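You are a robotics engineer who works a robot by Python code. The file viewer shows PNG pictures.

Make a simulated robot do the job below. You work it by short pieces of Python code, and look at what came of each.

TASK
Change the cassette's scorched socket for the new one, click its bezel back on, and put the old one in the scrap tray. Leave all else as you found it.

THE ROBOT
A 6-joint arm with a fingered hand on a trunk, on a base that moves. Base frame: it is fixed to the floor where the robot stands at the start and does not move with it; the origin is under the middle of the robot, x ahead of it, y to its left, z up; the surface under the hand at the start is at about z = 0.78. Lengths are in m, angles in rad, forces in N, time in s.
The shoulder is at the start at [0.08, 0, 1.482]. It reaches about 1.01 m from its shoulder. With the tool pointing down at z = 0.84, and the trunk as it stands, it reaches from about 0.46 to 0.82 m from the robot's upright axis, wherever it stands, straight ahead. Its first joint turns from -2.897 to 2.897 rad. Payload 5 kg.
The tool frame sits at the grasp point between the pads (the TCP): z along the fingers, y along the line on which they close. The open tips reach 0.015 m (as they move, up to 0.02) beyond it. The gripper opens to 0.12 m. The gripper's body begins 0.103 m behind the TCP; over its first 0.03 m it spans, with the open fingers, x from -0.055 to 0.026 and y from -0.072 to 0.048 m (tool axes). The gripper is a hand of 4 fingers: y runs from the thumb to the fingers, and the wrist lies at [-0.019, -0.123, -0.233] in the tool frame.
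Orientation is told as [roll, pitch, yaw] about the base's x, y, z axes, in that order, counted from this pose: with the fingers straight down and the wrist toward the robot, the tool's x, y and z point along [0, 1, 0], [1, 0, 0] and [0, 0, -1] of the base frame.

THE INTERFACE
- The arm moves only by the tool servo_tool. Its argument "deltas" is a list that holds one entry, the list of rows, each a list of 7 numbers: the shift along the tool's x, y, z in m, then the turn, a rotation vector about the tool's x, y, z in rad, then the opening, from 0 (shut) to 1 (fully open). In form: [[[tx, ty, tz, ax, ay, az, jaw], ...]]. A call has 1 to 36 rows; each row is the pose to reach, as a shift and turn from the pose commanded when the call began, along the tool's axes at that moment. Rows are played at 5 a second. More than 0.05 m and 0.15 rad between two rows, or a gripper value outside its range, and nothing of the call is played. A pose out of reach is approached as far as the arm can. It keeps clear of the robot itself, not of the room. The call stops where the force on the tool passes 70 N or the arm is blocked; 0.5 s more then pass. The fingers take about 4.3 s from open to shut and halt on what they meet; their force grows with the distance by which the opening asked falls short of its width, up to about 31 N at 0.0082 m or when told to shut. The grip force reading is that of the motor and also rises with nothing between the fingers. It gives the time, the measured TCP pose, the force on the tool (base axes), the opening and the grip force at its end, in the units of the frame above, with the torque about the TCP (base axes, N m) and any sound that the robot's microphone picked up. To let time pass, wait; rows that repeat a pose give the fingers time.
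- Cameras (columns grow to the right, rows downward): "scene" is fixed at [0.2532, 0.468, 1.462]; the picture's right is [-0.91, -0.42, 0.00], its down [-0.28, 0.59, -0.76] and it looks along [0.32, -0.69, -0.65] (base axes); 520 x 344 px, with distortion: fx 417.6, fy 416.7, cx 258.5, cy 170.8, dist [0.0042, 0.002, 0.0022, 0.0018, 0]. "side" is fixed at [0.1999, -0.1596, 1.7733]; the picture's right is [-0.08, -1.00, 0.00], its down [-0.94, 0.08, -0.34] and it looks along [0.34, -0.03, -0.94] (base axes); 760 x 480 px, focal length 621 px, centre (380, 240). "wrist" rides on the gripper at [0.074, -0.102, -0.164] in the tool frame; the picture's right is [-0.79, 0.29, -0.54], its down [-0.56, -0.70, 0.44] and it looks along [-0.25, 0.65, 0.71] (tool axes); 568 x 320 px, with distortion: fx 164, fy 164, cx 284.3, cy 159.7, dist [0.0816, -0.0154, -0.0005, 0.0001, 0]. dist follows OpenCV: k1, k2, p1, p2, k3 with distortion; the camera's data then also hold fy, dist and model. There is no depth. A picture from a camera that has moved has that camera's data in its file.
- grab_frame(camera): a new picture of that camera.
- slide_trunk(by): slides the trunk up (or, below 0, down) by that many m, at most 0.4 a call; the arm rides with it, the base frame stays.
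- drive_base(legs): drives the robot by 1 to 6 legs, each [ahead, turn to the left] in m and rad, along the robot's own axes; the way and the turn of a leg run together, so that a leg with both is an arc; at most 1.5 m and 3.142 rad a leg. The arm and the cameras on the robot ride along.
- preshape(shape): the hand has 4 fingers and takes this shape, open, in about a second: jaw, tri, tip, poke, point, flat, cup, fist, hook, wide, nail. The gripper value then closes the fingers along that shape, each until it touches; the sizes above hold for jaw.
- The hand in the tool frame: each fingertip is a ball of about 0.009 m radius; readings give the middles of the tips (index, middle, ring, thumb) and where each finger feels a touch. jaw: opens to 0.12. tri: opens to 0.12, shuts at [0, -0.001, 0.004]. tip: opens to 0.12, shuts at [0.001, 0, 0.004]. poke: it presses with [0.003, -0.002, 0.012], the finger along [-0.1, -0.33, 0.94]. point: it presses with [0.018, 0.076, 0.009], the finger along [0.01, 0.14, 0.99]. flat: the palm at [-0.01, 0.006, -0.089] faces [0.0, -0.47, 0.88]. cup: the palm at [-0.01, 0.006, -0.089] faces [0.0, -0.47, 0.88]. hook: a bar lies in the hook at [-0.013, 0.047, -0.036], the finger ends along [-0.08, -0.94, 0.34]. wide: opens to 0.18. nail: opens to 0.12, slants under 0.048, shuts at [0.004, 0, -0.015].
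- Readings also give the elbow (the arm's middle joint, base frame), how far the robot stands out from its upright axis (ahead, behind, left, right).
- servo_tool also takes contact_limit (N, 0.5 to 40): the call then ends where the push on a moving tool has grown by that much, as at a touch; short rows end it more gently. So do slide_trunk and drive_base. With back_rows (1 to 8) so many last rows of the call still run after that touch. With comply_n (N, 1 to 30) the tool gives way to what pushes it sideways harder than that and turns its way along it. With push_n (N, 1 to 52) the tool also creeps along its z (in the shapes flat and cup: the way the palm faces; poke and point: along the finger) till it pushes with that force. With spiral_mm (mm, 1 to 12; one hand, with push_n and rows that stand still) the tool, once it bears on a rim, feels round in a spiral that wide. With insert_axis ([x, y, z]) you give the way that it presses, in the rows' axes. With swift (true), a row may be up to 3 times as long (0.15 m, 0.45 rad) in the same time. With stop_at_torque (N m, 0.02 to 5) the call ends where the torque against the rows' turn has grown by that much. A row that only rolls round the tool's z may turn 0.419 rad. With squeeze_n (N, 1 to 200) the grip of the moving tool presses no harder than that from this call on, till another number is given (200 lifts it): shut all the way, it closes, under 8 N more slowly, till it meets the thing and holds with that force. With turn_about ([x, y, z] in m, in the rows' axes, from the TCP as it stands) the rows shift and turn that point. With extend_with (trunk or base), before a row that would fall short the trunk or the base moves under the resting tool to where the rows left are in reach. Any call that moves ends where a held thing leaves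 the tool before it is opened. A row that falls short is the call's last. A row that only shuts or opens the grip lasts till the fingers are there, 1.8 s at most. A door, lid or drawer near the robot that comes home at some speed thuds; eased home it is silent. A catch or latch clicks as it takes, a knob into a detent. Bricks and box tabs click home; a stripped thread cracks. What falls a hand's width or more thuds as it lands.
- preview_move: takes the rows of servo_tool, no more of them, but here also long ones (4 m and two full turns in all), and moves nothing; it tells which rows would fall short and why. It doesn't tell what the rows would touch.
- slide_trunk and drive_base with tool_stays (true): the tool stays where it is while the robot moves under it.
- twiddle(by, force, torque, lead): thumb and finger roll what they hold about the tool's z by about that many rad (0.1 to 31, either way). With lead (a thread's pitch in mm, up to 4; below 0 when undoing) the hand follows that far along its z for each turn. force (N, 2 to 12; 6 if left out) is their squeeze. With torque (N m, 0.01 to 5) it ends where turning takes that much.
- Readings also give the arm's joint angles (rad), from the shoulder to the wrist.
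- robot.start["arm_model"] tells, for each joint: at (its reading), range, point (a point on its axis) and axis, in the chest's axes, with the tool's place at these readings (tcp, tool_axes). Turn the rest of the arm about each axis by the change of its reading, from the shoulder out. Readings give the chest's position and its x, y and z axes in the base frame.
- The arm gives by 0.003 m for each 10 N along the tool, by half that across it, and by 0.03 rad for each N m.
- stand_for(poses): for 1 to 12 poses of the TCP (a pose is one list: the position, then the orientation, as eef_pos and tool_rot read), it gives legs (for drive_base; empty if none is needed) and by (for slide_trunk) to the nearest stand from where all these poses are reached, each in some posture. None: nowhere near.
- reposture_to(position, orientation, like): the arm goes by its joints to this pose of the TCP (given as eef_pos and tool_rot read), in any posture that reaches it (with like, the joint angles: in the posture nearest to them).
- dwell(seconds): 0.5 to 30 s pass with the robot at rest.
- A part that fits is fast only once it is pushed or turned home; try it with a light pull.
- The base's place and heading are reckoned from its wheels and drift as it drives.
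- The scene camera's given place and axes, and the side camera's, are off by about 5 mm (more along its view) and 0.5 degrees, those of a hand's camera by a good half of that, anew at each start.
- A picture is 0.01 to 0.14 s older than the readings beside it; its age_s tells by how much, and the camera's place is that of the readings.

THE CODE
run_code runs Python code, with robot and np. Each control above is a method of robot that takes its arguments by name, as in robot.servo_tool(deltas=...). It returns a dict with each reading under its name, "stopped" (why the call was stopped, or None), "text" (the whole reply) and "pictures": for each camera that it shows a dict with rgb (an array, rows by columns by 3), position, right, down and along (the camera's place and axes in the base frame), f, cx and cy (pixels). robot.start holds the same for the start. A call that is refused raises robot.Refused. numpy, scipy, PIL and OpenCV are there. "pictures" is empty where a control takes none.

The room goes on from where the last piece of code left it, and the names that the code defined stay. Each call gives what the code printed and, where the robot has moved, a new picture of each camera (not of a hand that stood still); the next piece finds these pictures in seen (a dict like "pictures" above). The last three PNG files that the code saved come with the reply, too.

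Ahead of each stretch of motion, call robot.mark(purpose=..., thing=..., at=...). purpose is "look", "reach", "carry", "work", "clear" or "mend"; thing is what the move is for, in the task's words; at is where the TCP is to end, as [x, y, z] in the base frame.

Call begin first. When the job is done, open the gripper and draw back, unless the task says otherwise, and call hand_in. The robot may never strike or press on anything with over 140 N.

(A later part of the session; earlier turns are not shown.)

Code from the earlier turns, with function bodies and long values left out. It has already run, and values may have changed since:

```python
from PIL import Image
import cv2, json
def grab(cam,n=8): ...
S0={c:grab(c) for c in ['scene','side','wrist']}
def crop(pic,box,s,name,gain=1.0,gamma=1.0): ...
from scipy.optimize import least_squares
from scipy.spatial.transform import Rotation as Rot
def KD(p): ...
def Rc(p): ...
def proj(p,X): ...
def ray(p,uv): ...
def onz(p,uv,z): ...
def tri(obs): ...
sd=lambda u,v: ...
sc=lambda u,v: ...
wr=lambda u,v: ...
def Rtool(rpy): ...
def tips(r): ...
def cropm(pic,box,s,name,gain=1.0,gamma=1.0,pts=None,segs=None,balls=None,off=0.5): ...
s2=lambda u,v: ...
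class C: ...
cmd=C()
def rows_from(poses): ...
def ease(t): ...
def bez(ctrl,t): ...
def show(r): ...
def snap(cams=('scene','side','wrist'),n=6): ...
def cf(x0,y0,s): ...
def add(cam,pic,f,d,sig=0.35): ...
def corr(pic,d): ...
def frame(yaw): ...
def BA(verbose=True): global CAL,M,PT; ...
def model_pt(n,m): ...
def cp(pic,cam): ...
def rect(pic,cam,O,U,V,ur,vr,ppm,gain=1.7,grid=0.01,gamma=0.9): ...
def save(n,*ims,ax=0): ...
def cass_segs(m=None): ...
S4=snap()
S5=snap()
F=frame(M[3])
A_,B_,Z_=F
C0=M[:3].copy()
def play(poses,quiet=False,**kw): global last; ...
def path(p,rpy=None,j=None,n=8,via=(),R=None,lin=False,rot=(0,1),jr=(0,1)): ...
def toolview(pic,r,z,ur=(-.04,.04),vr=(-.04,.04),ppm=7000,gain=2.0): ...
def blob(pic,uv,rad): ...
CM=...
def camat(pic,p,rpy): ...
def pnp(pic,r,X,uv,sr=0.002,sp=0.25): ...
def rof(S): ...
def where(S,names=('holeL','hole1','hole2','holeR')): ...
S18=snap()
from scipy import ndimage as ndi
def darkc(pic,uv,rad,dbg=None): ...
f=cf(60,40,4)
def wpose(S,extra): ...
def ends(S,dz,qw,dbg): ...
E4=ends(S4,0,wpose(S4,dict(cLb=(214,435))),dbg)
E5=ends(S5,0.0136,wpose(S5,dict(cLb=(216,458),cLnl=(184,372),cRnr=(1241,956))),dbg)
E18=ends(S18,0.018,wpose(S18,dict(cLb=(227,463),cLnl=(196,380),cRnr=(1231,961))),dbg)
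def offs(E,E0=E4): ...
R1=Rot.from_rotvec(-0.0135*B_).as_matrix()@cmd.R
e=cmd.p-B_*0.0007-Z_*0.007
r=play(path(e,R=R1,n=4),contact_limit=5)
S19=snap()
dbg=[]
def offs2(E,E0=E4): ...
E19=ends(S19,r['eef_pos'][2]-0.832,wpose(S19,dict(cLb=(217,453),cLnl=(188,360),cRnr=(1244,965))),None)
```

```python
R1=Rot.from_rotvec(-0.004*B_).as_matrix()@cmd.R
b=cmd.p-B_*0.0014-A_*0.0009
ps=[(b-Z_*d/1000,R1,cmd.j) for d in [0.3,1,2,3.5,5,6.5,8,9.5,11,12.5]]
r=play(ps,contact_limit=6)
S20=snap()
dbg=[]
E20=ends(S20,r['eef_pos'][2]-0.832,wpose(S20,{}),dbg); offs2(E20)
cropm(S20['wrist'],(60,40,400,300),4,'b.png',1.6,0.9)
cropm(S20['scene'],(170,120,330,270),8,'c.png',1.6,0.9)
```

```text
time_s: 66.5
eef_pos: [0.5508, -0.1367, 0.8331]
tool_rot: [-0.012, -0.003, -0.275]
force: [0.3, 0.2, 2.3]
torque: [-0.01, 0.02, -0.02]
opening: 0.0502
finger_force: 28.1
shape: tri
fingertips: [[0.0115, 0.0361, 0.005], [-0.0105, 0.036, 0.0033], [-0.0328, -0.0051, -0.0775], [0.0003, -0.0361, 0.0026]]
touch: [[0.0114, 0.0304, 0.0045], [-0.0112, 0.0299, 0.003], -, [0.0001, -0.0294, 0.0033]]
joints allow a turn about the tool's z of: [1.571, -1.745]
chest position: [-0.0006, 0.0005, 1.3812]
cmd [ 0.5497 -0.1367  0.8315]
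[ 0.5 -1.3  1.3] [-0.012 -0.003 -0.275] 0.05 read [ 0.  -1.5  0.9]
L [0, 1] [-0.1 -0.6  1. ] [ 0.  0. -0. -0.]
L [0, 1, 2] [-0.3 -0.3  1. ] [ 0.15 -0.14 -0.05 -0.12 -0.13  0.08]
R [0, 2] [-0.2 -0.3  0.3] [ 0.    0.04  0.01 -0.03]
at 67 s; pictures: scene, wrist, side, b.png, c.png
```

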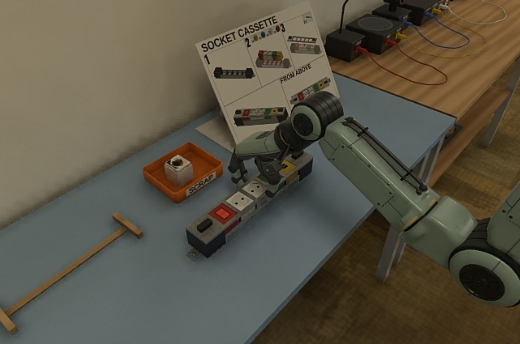

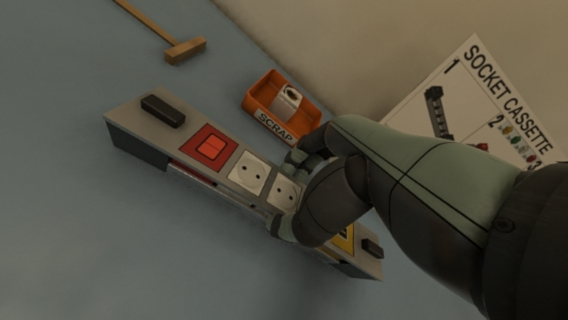

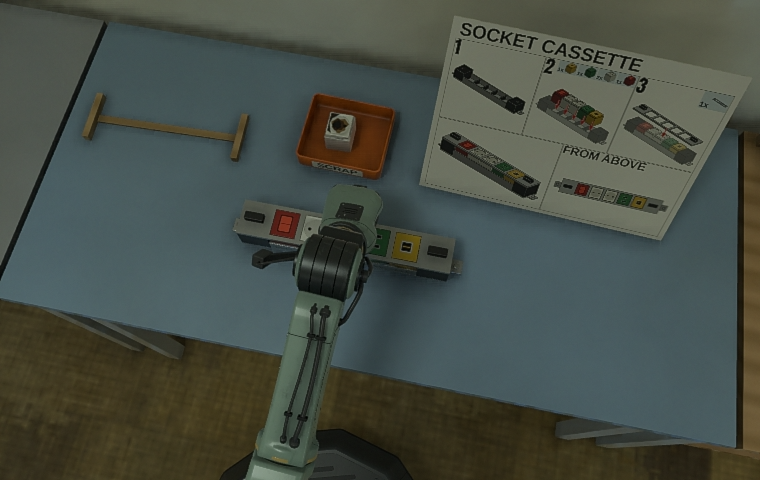

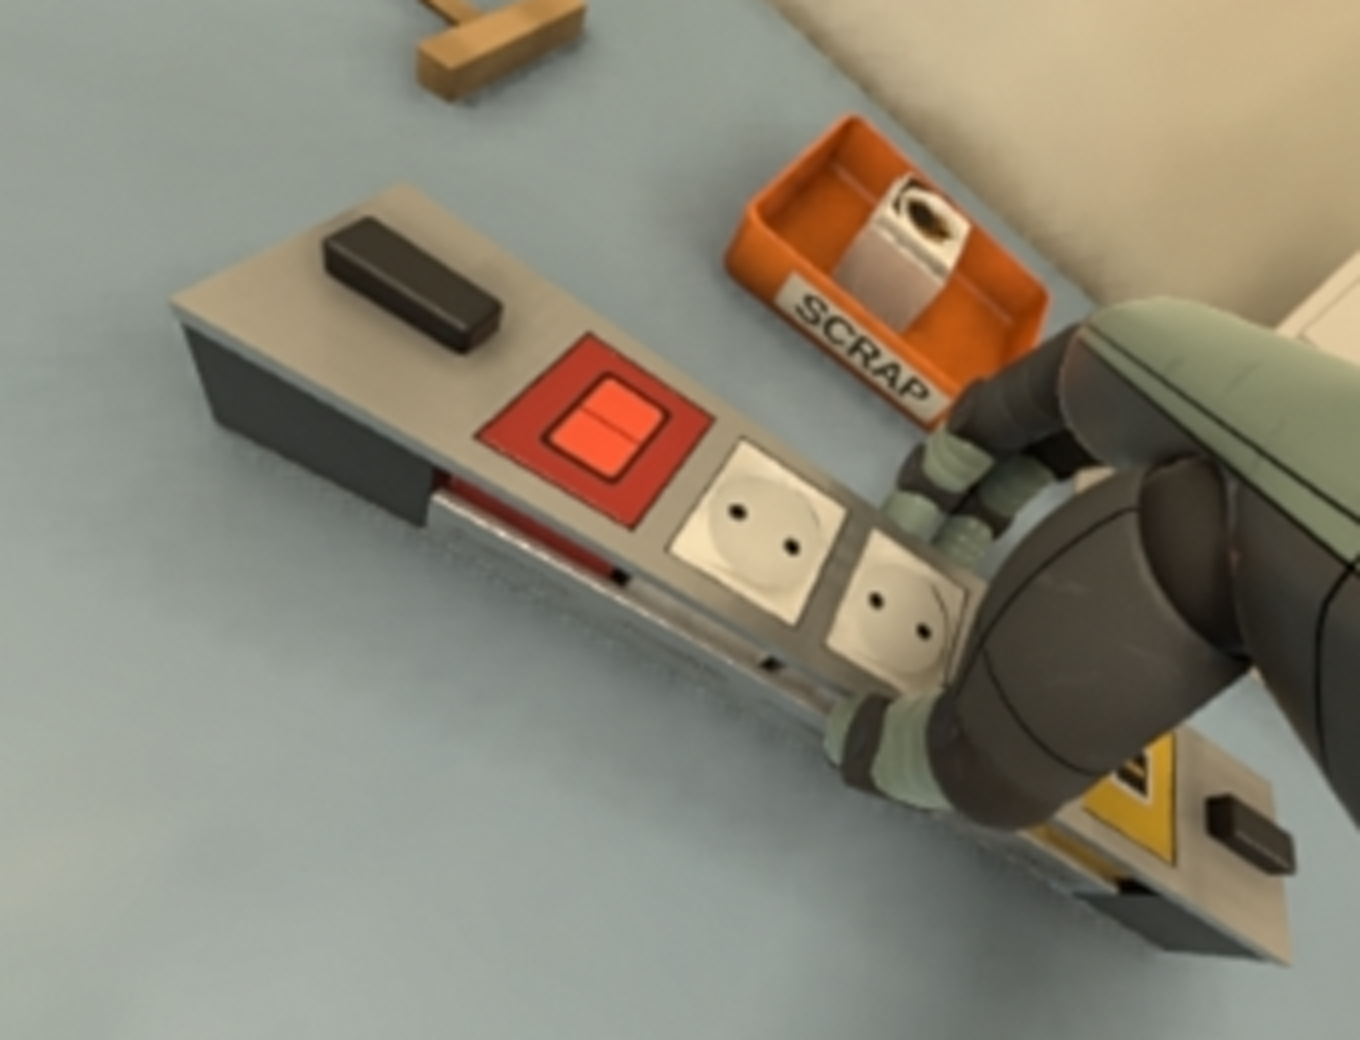

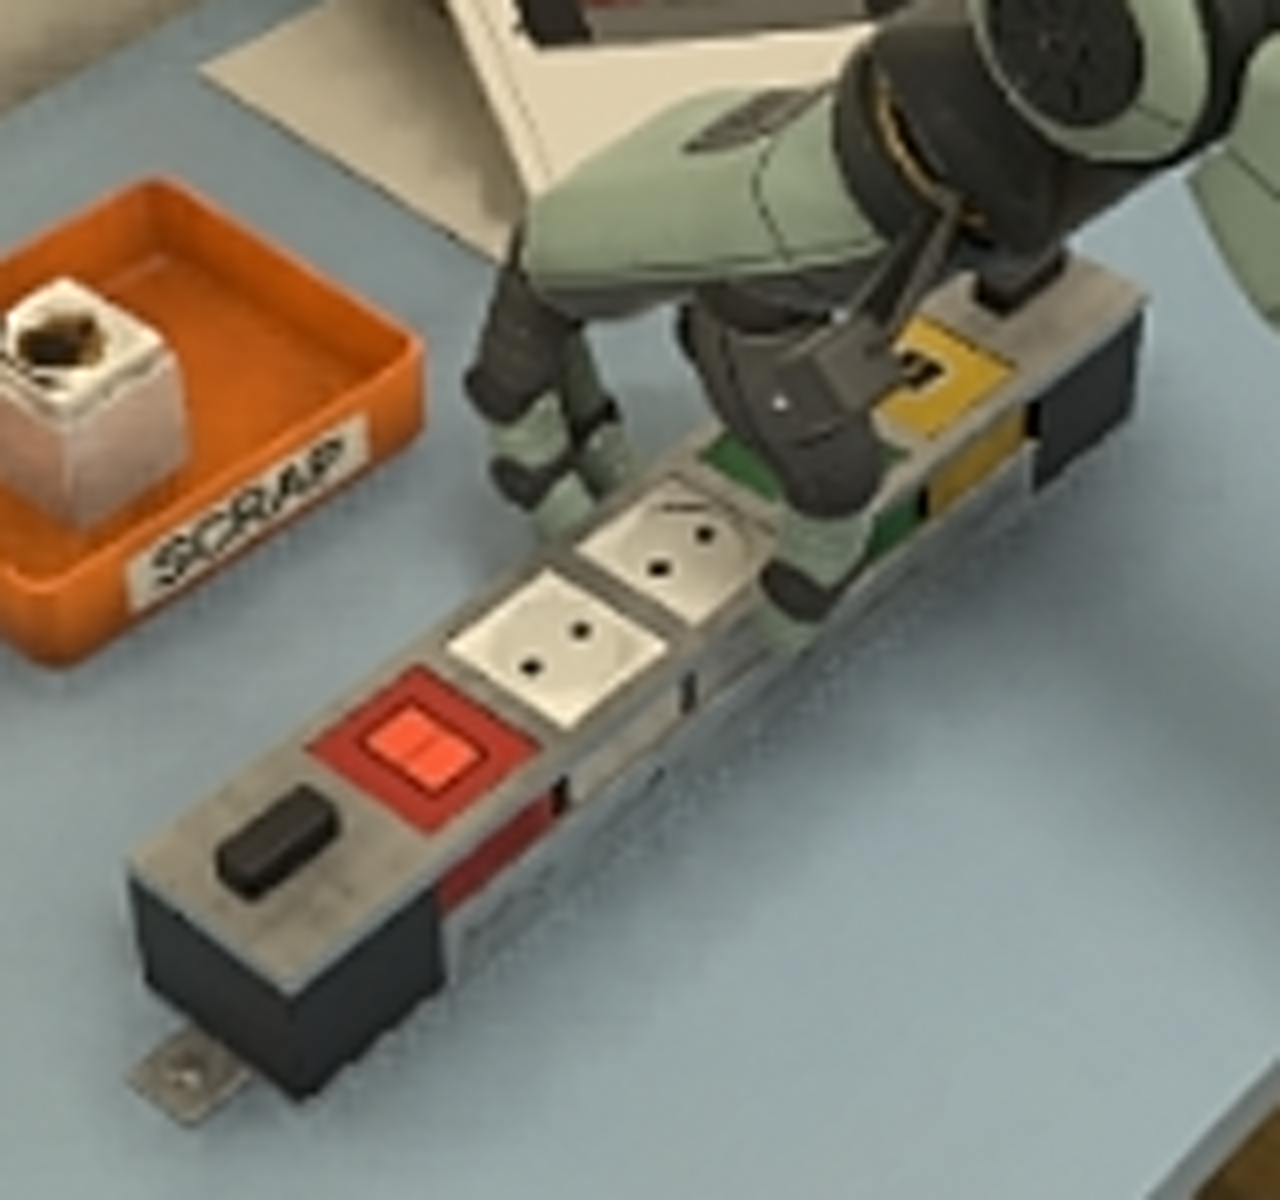

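```python
robot.mark(purpose='work',thing="the cassette's bezel",at=[0.551,-0.1367,0.831])
b=cmd.p+B_*0.0004
ps=[(b-Z_*d/1000,cmd.R,cmd.j) for d in [1.2,2.4,3.6,4.8,6,7]]
r=play(ps,contact_limit=22)
S21=snap()
E21=ends(S21,0,wpose(S21,{}),None); offs2(E21)
cropm(S21['wrist'],(60,40,400,300),4,'b.png',1.6,0.9)
```

```text
time_s: 67.9
eef_pos: [0.5524, -0.1365, 0.8306]
tool_rot: [-0.019, -0.002, -0.275]
force: [1.6, -0.1, 12.0]
torque: [-0.01, 0.07, -0.01]
opening: 0.0503
finger_force: 28.7
shape: tri
fingertips: [[0.0115, 0.0361, 0.005], [-0.0105, 0.036, 0.0033], [-0.0328, -0.0051, -0.0775], [0.0003, -0.0361, 0.0026]]
touch: [[0.0102, 0.0296, 0.0047], [-0.0109, 0.0298, 0.0038], -, [-0.0005, -0.0291, 0.0029]]
joints allow a turn about the tool's z of: [1.571, -1.745]
chest position: [-0.0011, 0.0004, 1.3818]
heard: snap
cmd [ 0.5501 -0.1368  0.8245]
[ 0.7 -0.2 -1.1] [-0.019 -0.002 -0.275] 0.08 read [ 0.7  0.  -1.6]
L [0, 1] [ 0.  -0.1  0. ] [-0.   -0.01  0.01  0.01]
L [0, 1, 2] [-0.3  0.4 -0.5] [ 0.32 -0.11 -0.01 -0.03 -0.16 -0.01]
R [0, 2] [-0.1  0.7 -1.1] [-0.   -0.13 -0.03  0.1 ]
at 68 s; pictures: scene, wrist, side, b.png
```

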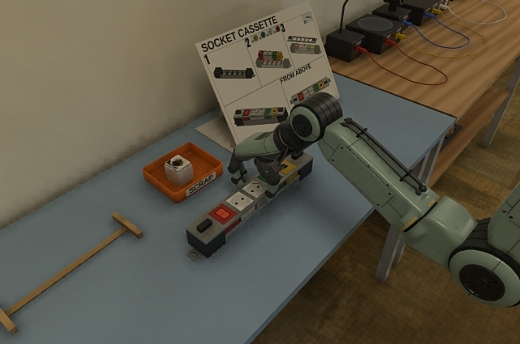

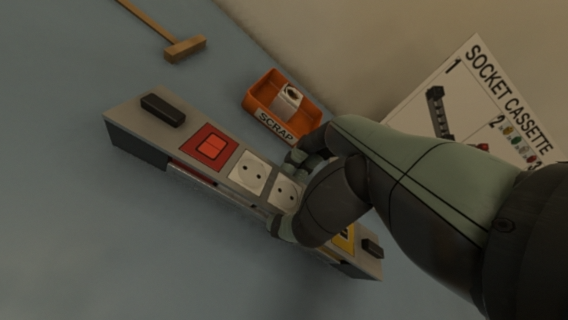

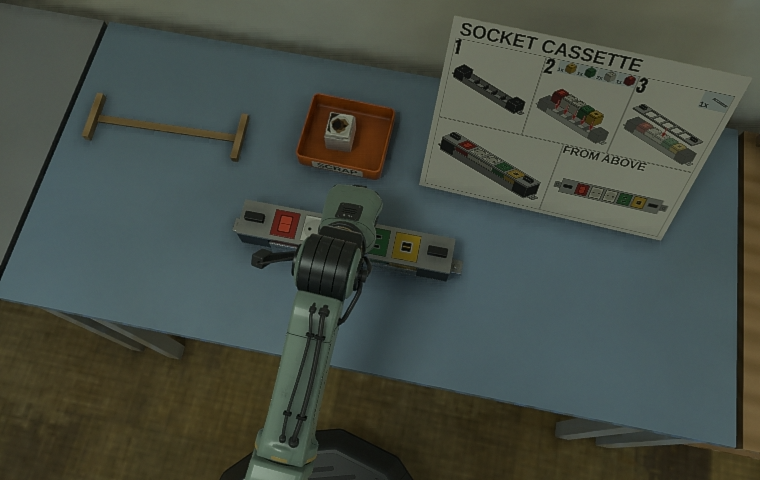

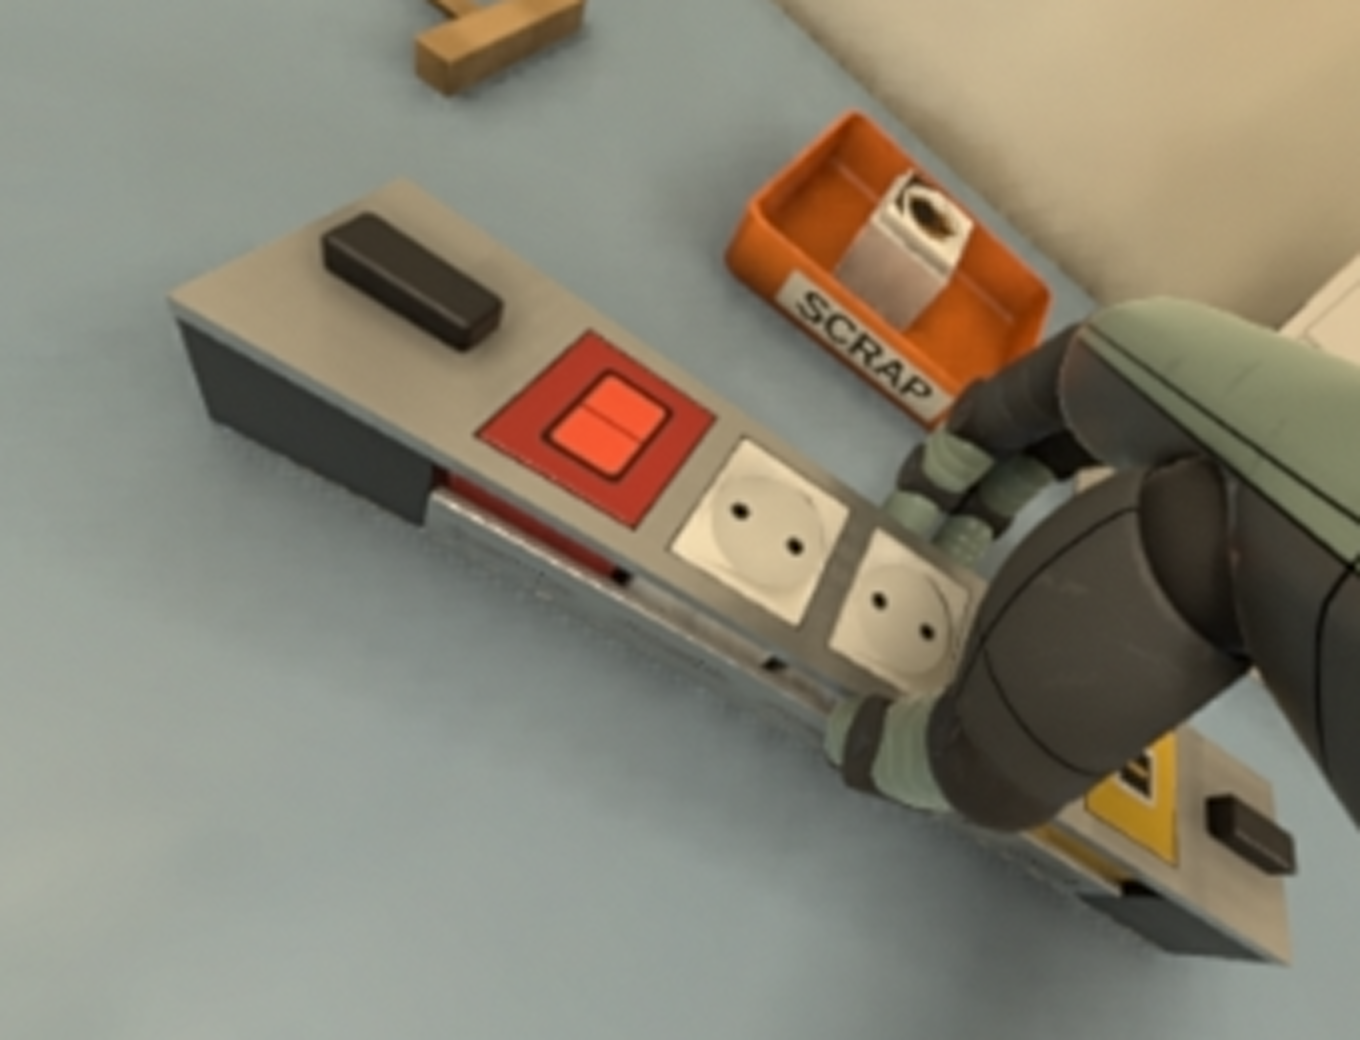

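```python
for k in 'LR': print(k,'side px',E21[k][0][1]-E4[k][0][1],E20[k][0][1]-E4[k][0][1])
b=cmd.p.copy()
ps=[(np.array([b[0],b[1],z]),cmd.R,cmd.j) for z in [0.828,0.831,0.833,0.8345,0.8345,0.8345]]
r=play(ps)
S22=snap()
E22=ends(S22,0,wpose(S22,{}),None); offs2(E22)
for k in 'LR': print(k,'side px',E22[k][0][1]-E4[k][0][1])
save('a.png',*[rect(S['scene'],'scene',C0-B_*0.029,-A_,Z_,(-.19,.19),(-.04,.015),4000) for S in (S4,S20,S21,S22)])
```

```text
L side px [-0.0129  0.043 ] [-0.1335  0.1011]
R side px [ 0.0416 -0.0395] [0.0975 0.0971]
time_s: 69.2
eef_pos: [0.5509, -0.1357, 0.8321]
tool_rot: [-0.017, 0.001, -0.275]
force: [4.1, 0.5, -3.4]
mean force: [3.75, 0.52, -3.14]
torque: [0.0, -0.07, -0.01]
opening: 0.0502
finger_force: 28.3
shape: tri
fingertips: [[0.0115, 0.0361, 0.005], [-0.0105, 0.036, 0.0033], [-0.0328, -0.0051, -0.0775], [0.0003, -0.0361, 0.0026]]
touch: [[0.0107, 0.0312, 0.0057], [-0.0114, 0.0303, 0.0039], -, [0.0005, -0.0296, 0.0031]]
joints allow a turn about the tool's z of: [1.571, -1.745]
chest position: [0.001, -0.0008, 1.3813]
cmd [ 0.5501 -0.1368  0.8345]
[ 0.7 -1.   0.8] [-0.017  0.001 -0.275] 0.06 read [ 1.  -1.6 -0.1]
L [0, 1] [-0.  -0.1  0. ] [-0.   -0.01  0.01  0.  ]
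L [0, 1, 2] [-0.1  0.1  0.1] [ 0.06 -0.12 -0.03 -0.1  -0.09  0.08]
R [0, 2] [-0.1  0.2 -0.4] [ 0.    0.03  0.01 -0.02]
L side px [-0.0126  0.0379]
R side px [ 0.0257 -0.0365]
at 69 s; pictures: scene, wrist, side, a.png
```

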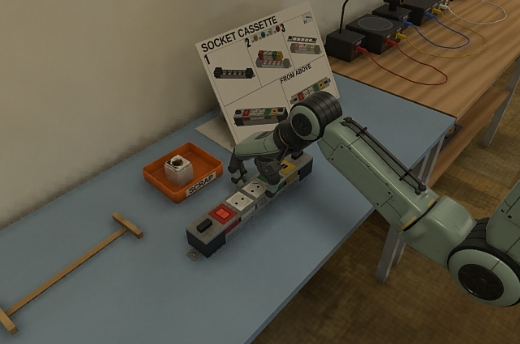

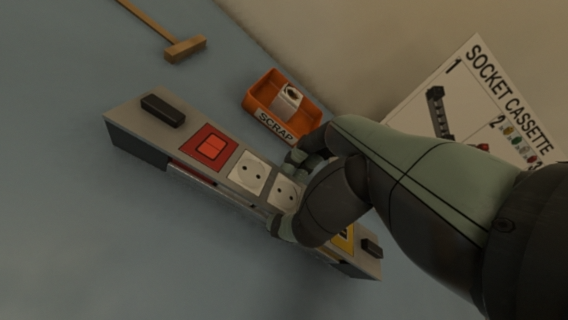

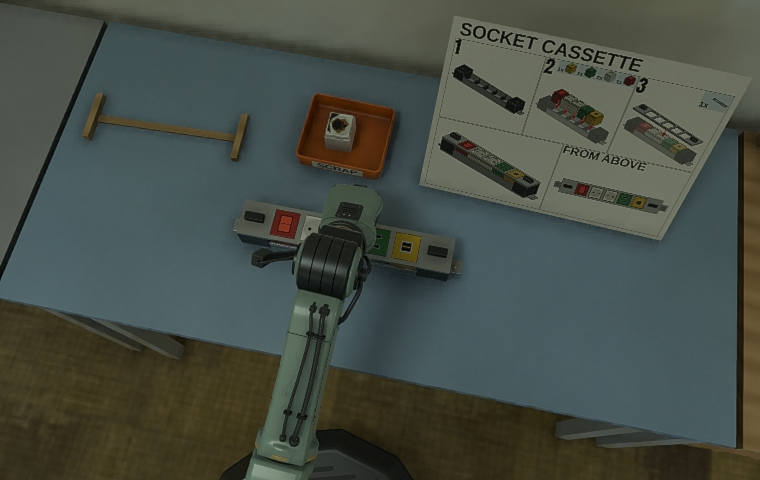

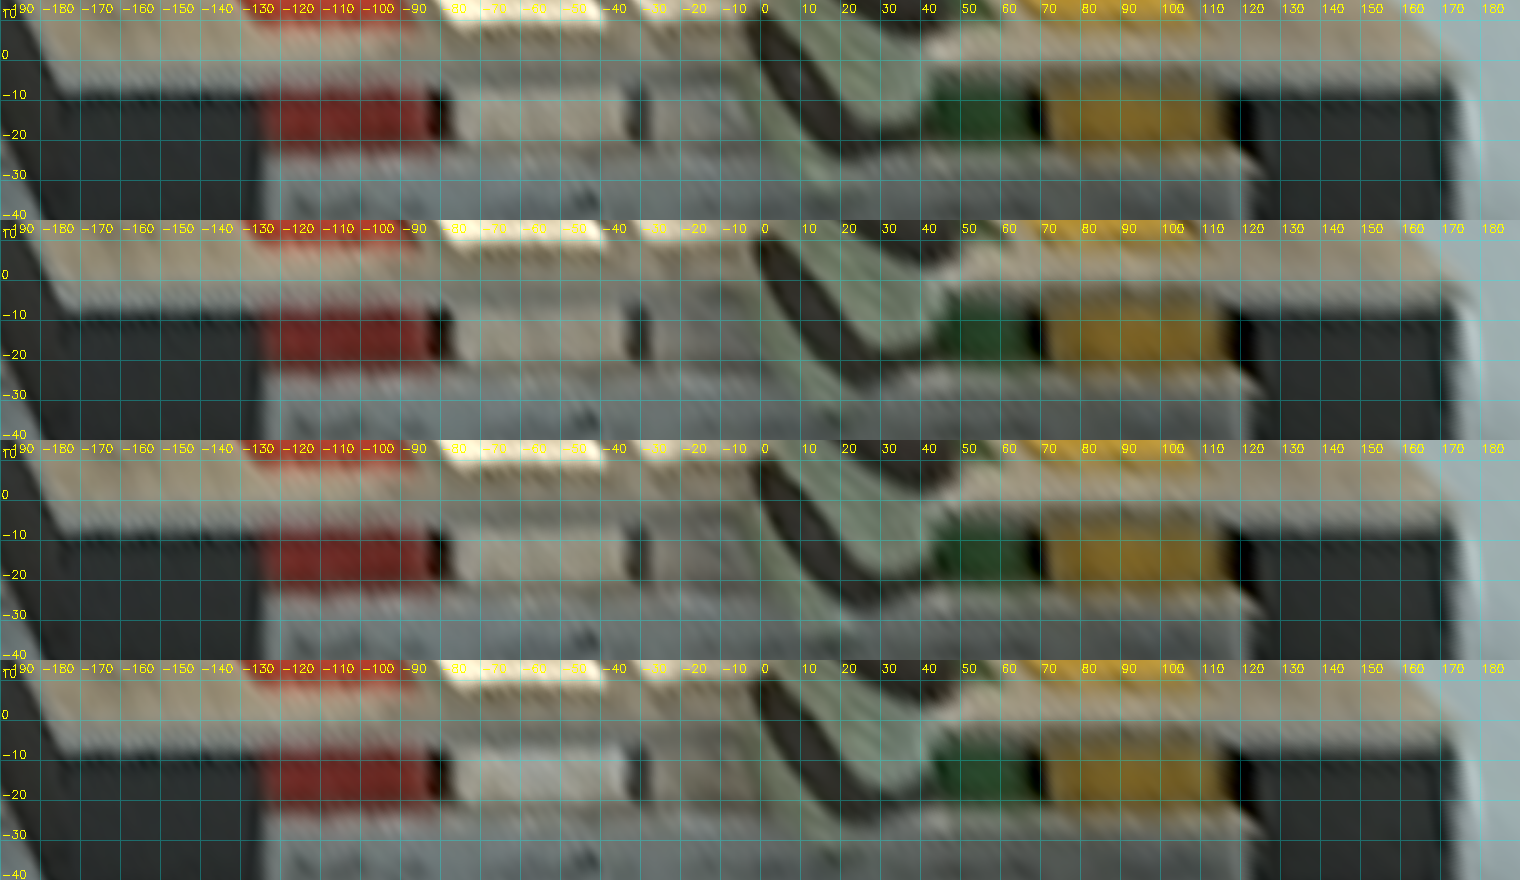

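```python
e=np.array([0.46,-0.19,0.96])
robot.mark(purpose='clear',thing="the cassette's bezel",at=e.tolist())
g=cmd.p+B_*0.0012-Z_*0.002
r=play([(g,cmd.R,0.40),(g,cmd.R,0.68),(g,cmd.R,0.68)])
if r['opening']>0.072:
    s=cmd.p.copy()
    r=play(path(e,j=1.0,n=10,via=[[s[0],s[1],0.90],[s[0],s[1],0.94]],jr=(0.1,0.9)))
S23=snap()
E23=ends(S23,0,None,None); E0=ends(S0,0,None,None)
for k in 'LR': print(k,[E23[k][i][1]-E0[k][i][1] for i in (0,1)])
cropm(S23['scene'],(130,120,330,280),7,'a.png',1.6,0.9)
cropm(S23['wrist'],(60,0,360,220),5,'b.png',1.6,0.9)
d=np.abs(S23['side']['rgbf']-S0['side']['rgbf']).mean(2); Image.fromarray(np.clip(d*6,0,255).astype(np.uint8)).save('c.png')
```

```text
time_s: 71.0
eef_pos: [0.5509, -0.1358, 0.832]
tool_rot: [-0.019, 0.0, -0.274]
force: [-0.3, 0.7, -1.2]
mean force: [-0.22, -0.11, 0.23]
torque: [0.01, -0.02, -0.02]
opening: 0.0818
finger_force: 0.1
shape: tri
fingertips: [[0.0112, 0.0501, 0.0052], [-0.0106, 0.0507, 0.0038], [-0.0333, -0.0081, -0.066], [-0.0004, -0.0513, 0.003]]
joints allow a turn about the tool's z of: [1.571, -1.745]
chest position: [-0.0001, -0.0001, 1.3825]
cmd [ 0.5513 -0.1371  0.8325]
time_s: 73.4
eef_pos: [0.4595, -0.1897, 0.9571]
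tool_rot: [-0.018, 0.002, -0.27]
force: [0.3, 0.3, 0.1]
torque: [-0.03, 0.0, -0.02]
opening: 0.1189
finger_force: 0.0
shape: tri
fingertips: [[0.0106, 0.0649, 0.0051], [-0.0116, 0.069, 0.0038], [-0.0333, -0.0081, -0.066], [0.0002, -0.0696, 0.0017]]
joints allow a turn about the tool's z of: [1.047, -0.698]
chest position: [-0.0002, -0.0001, 1.3825]
cmd [ 0.46 -0.19  0.96]
L [array([-0.0151,  0.0371]), array([0.0209, 0.0138])]
R [array([0.0441, 0.0293]), array([-0.0067, -0.0205])]
at 73 s; pictures: scene, wrist, side, a.png, b.png, c.png
```

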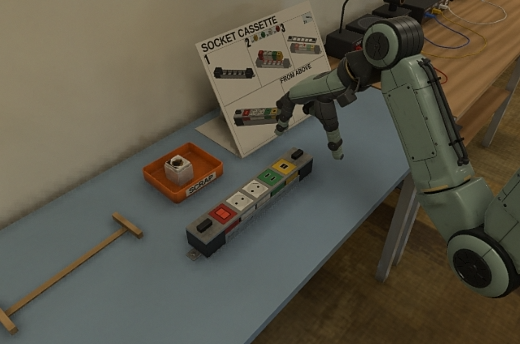

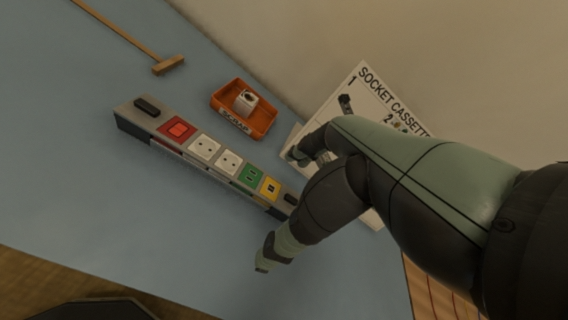

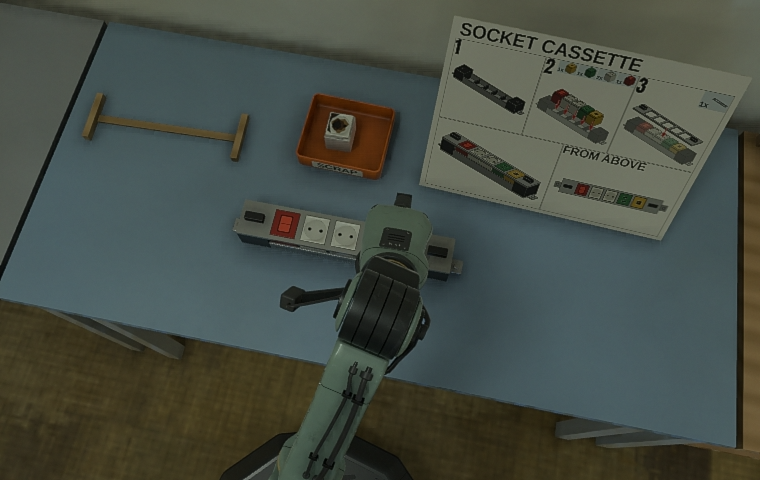

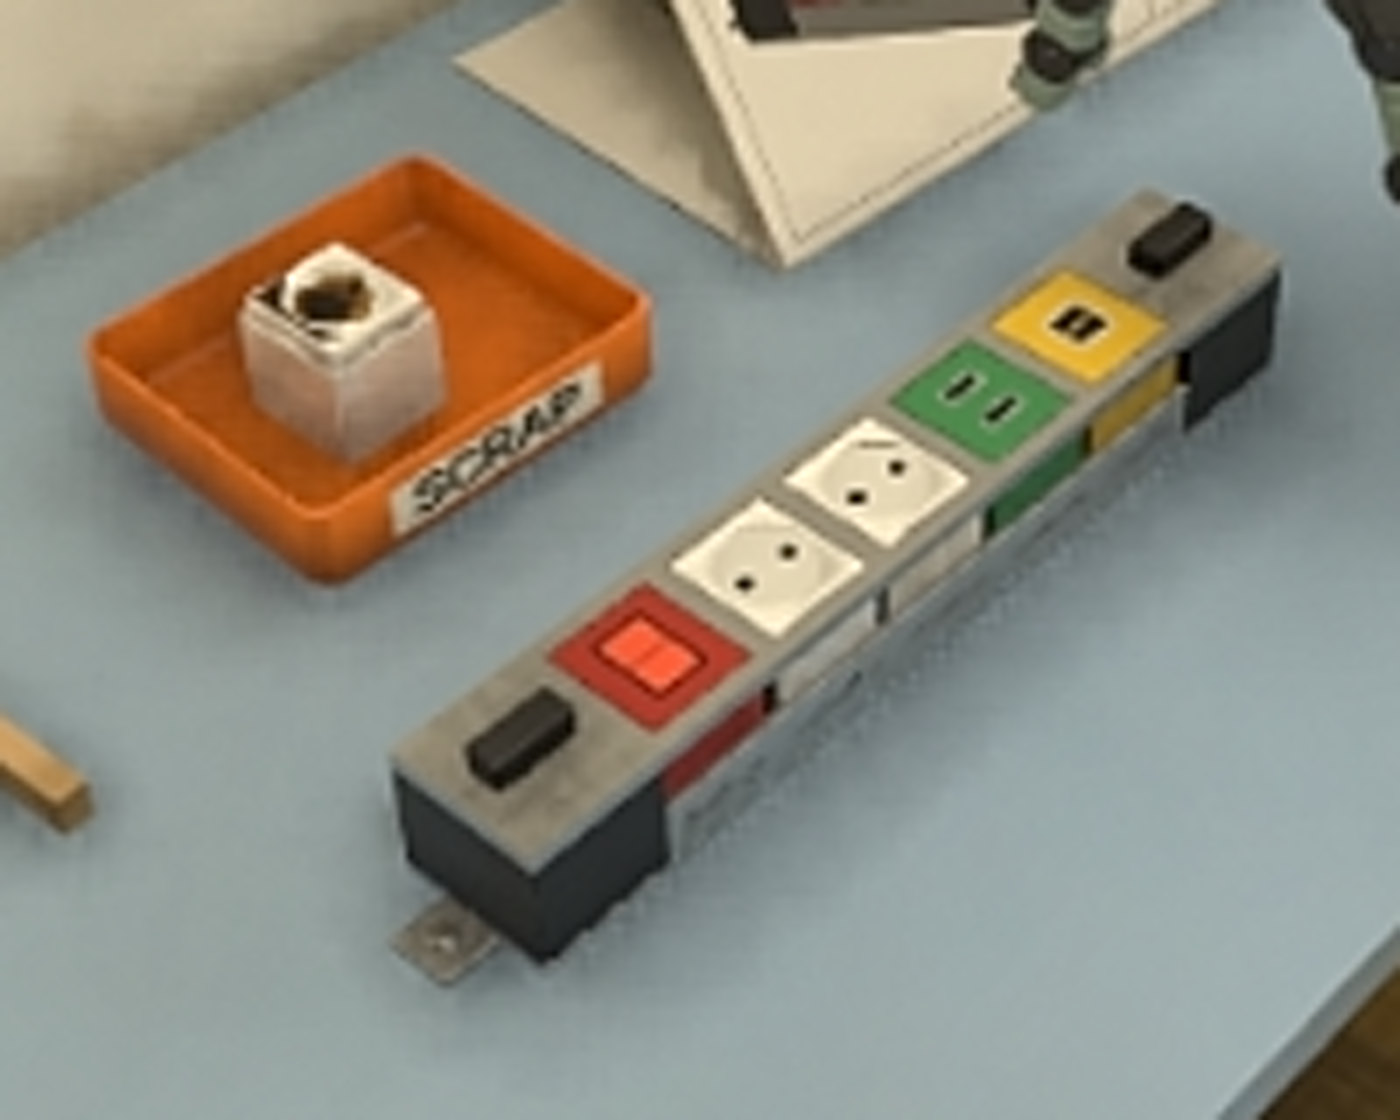

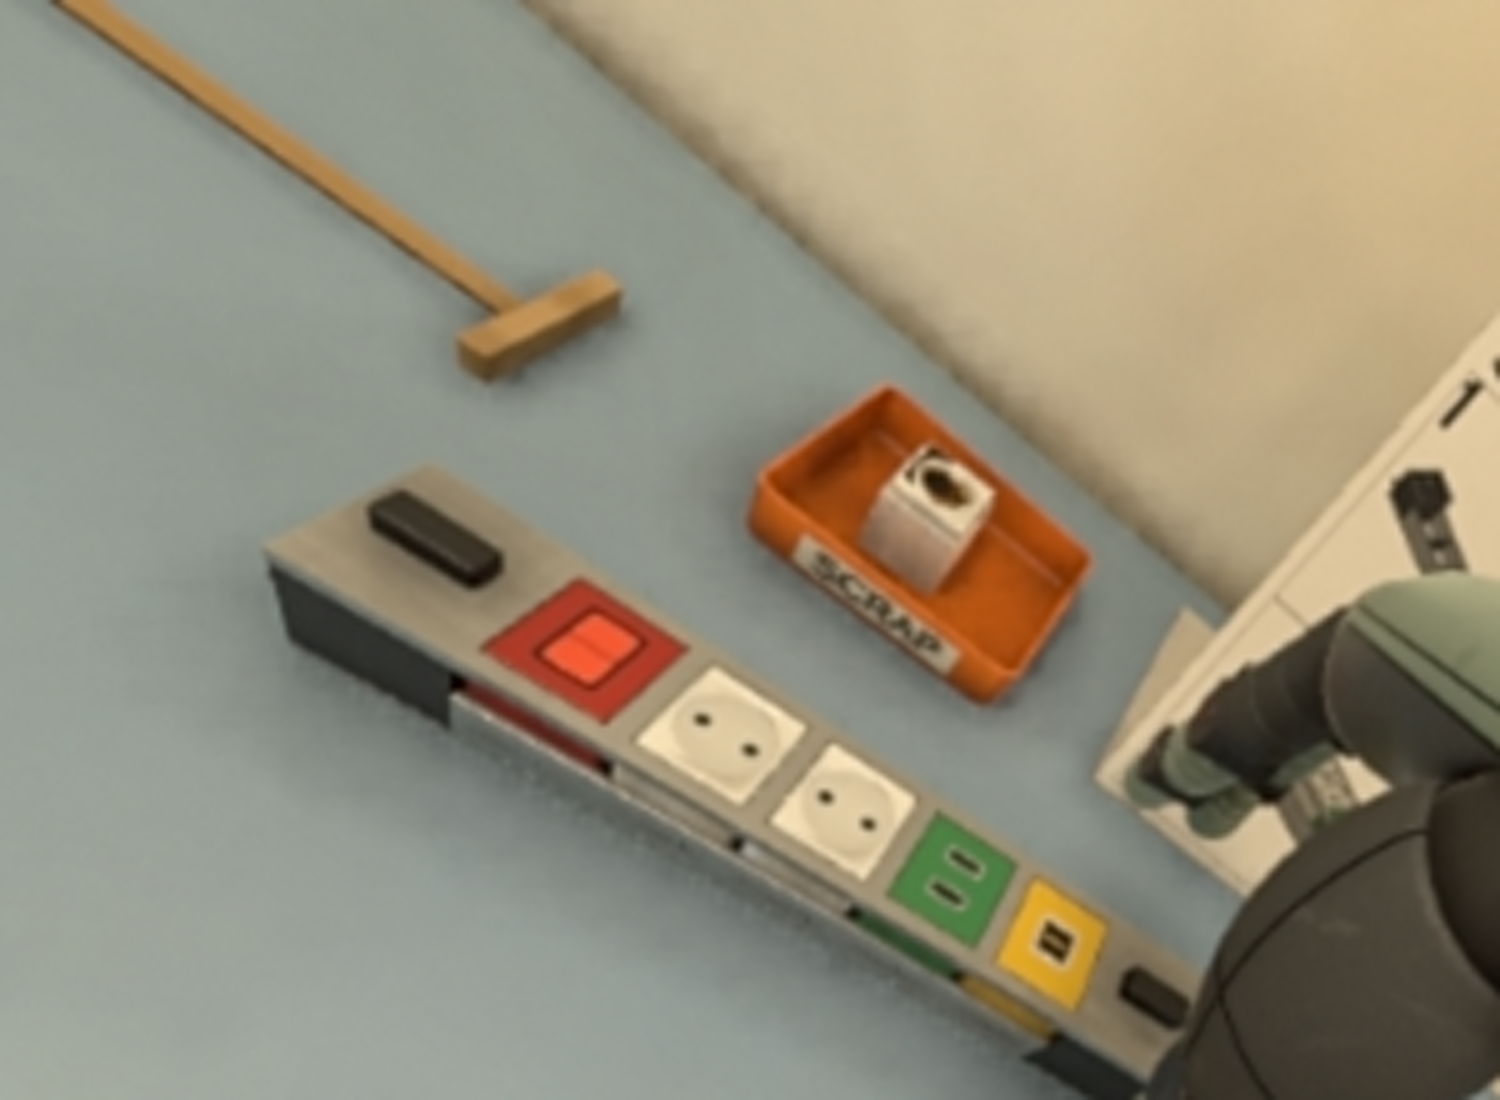

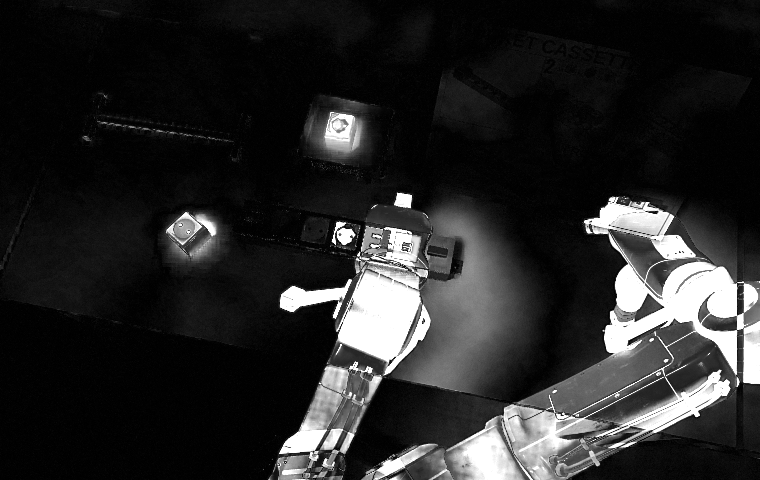

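Request:
hand_in()

```text
Handed in.
```

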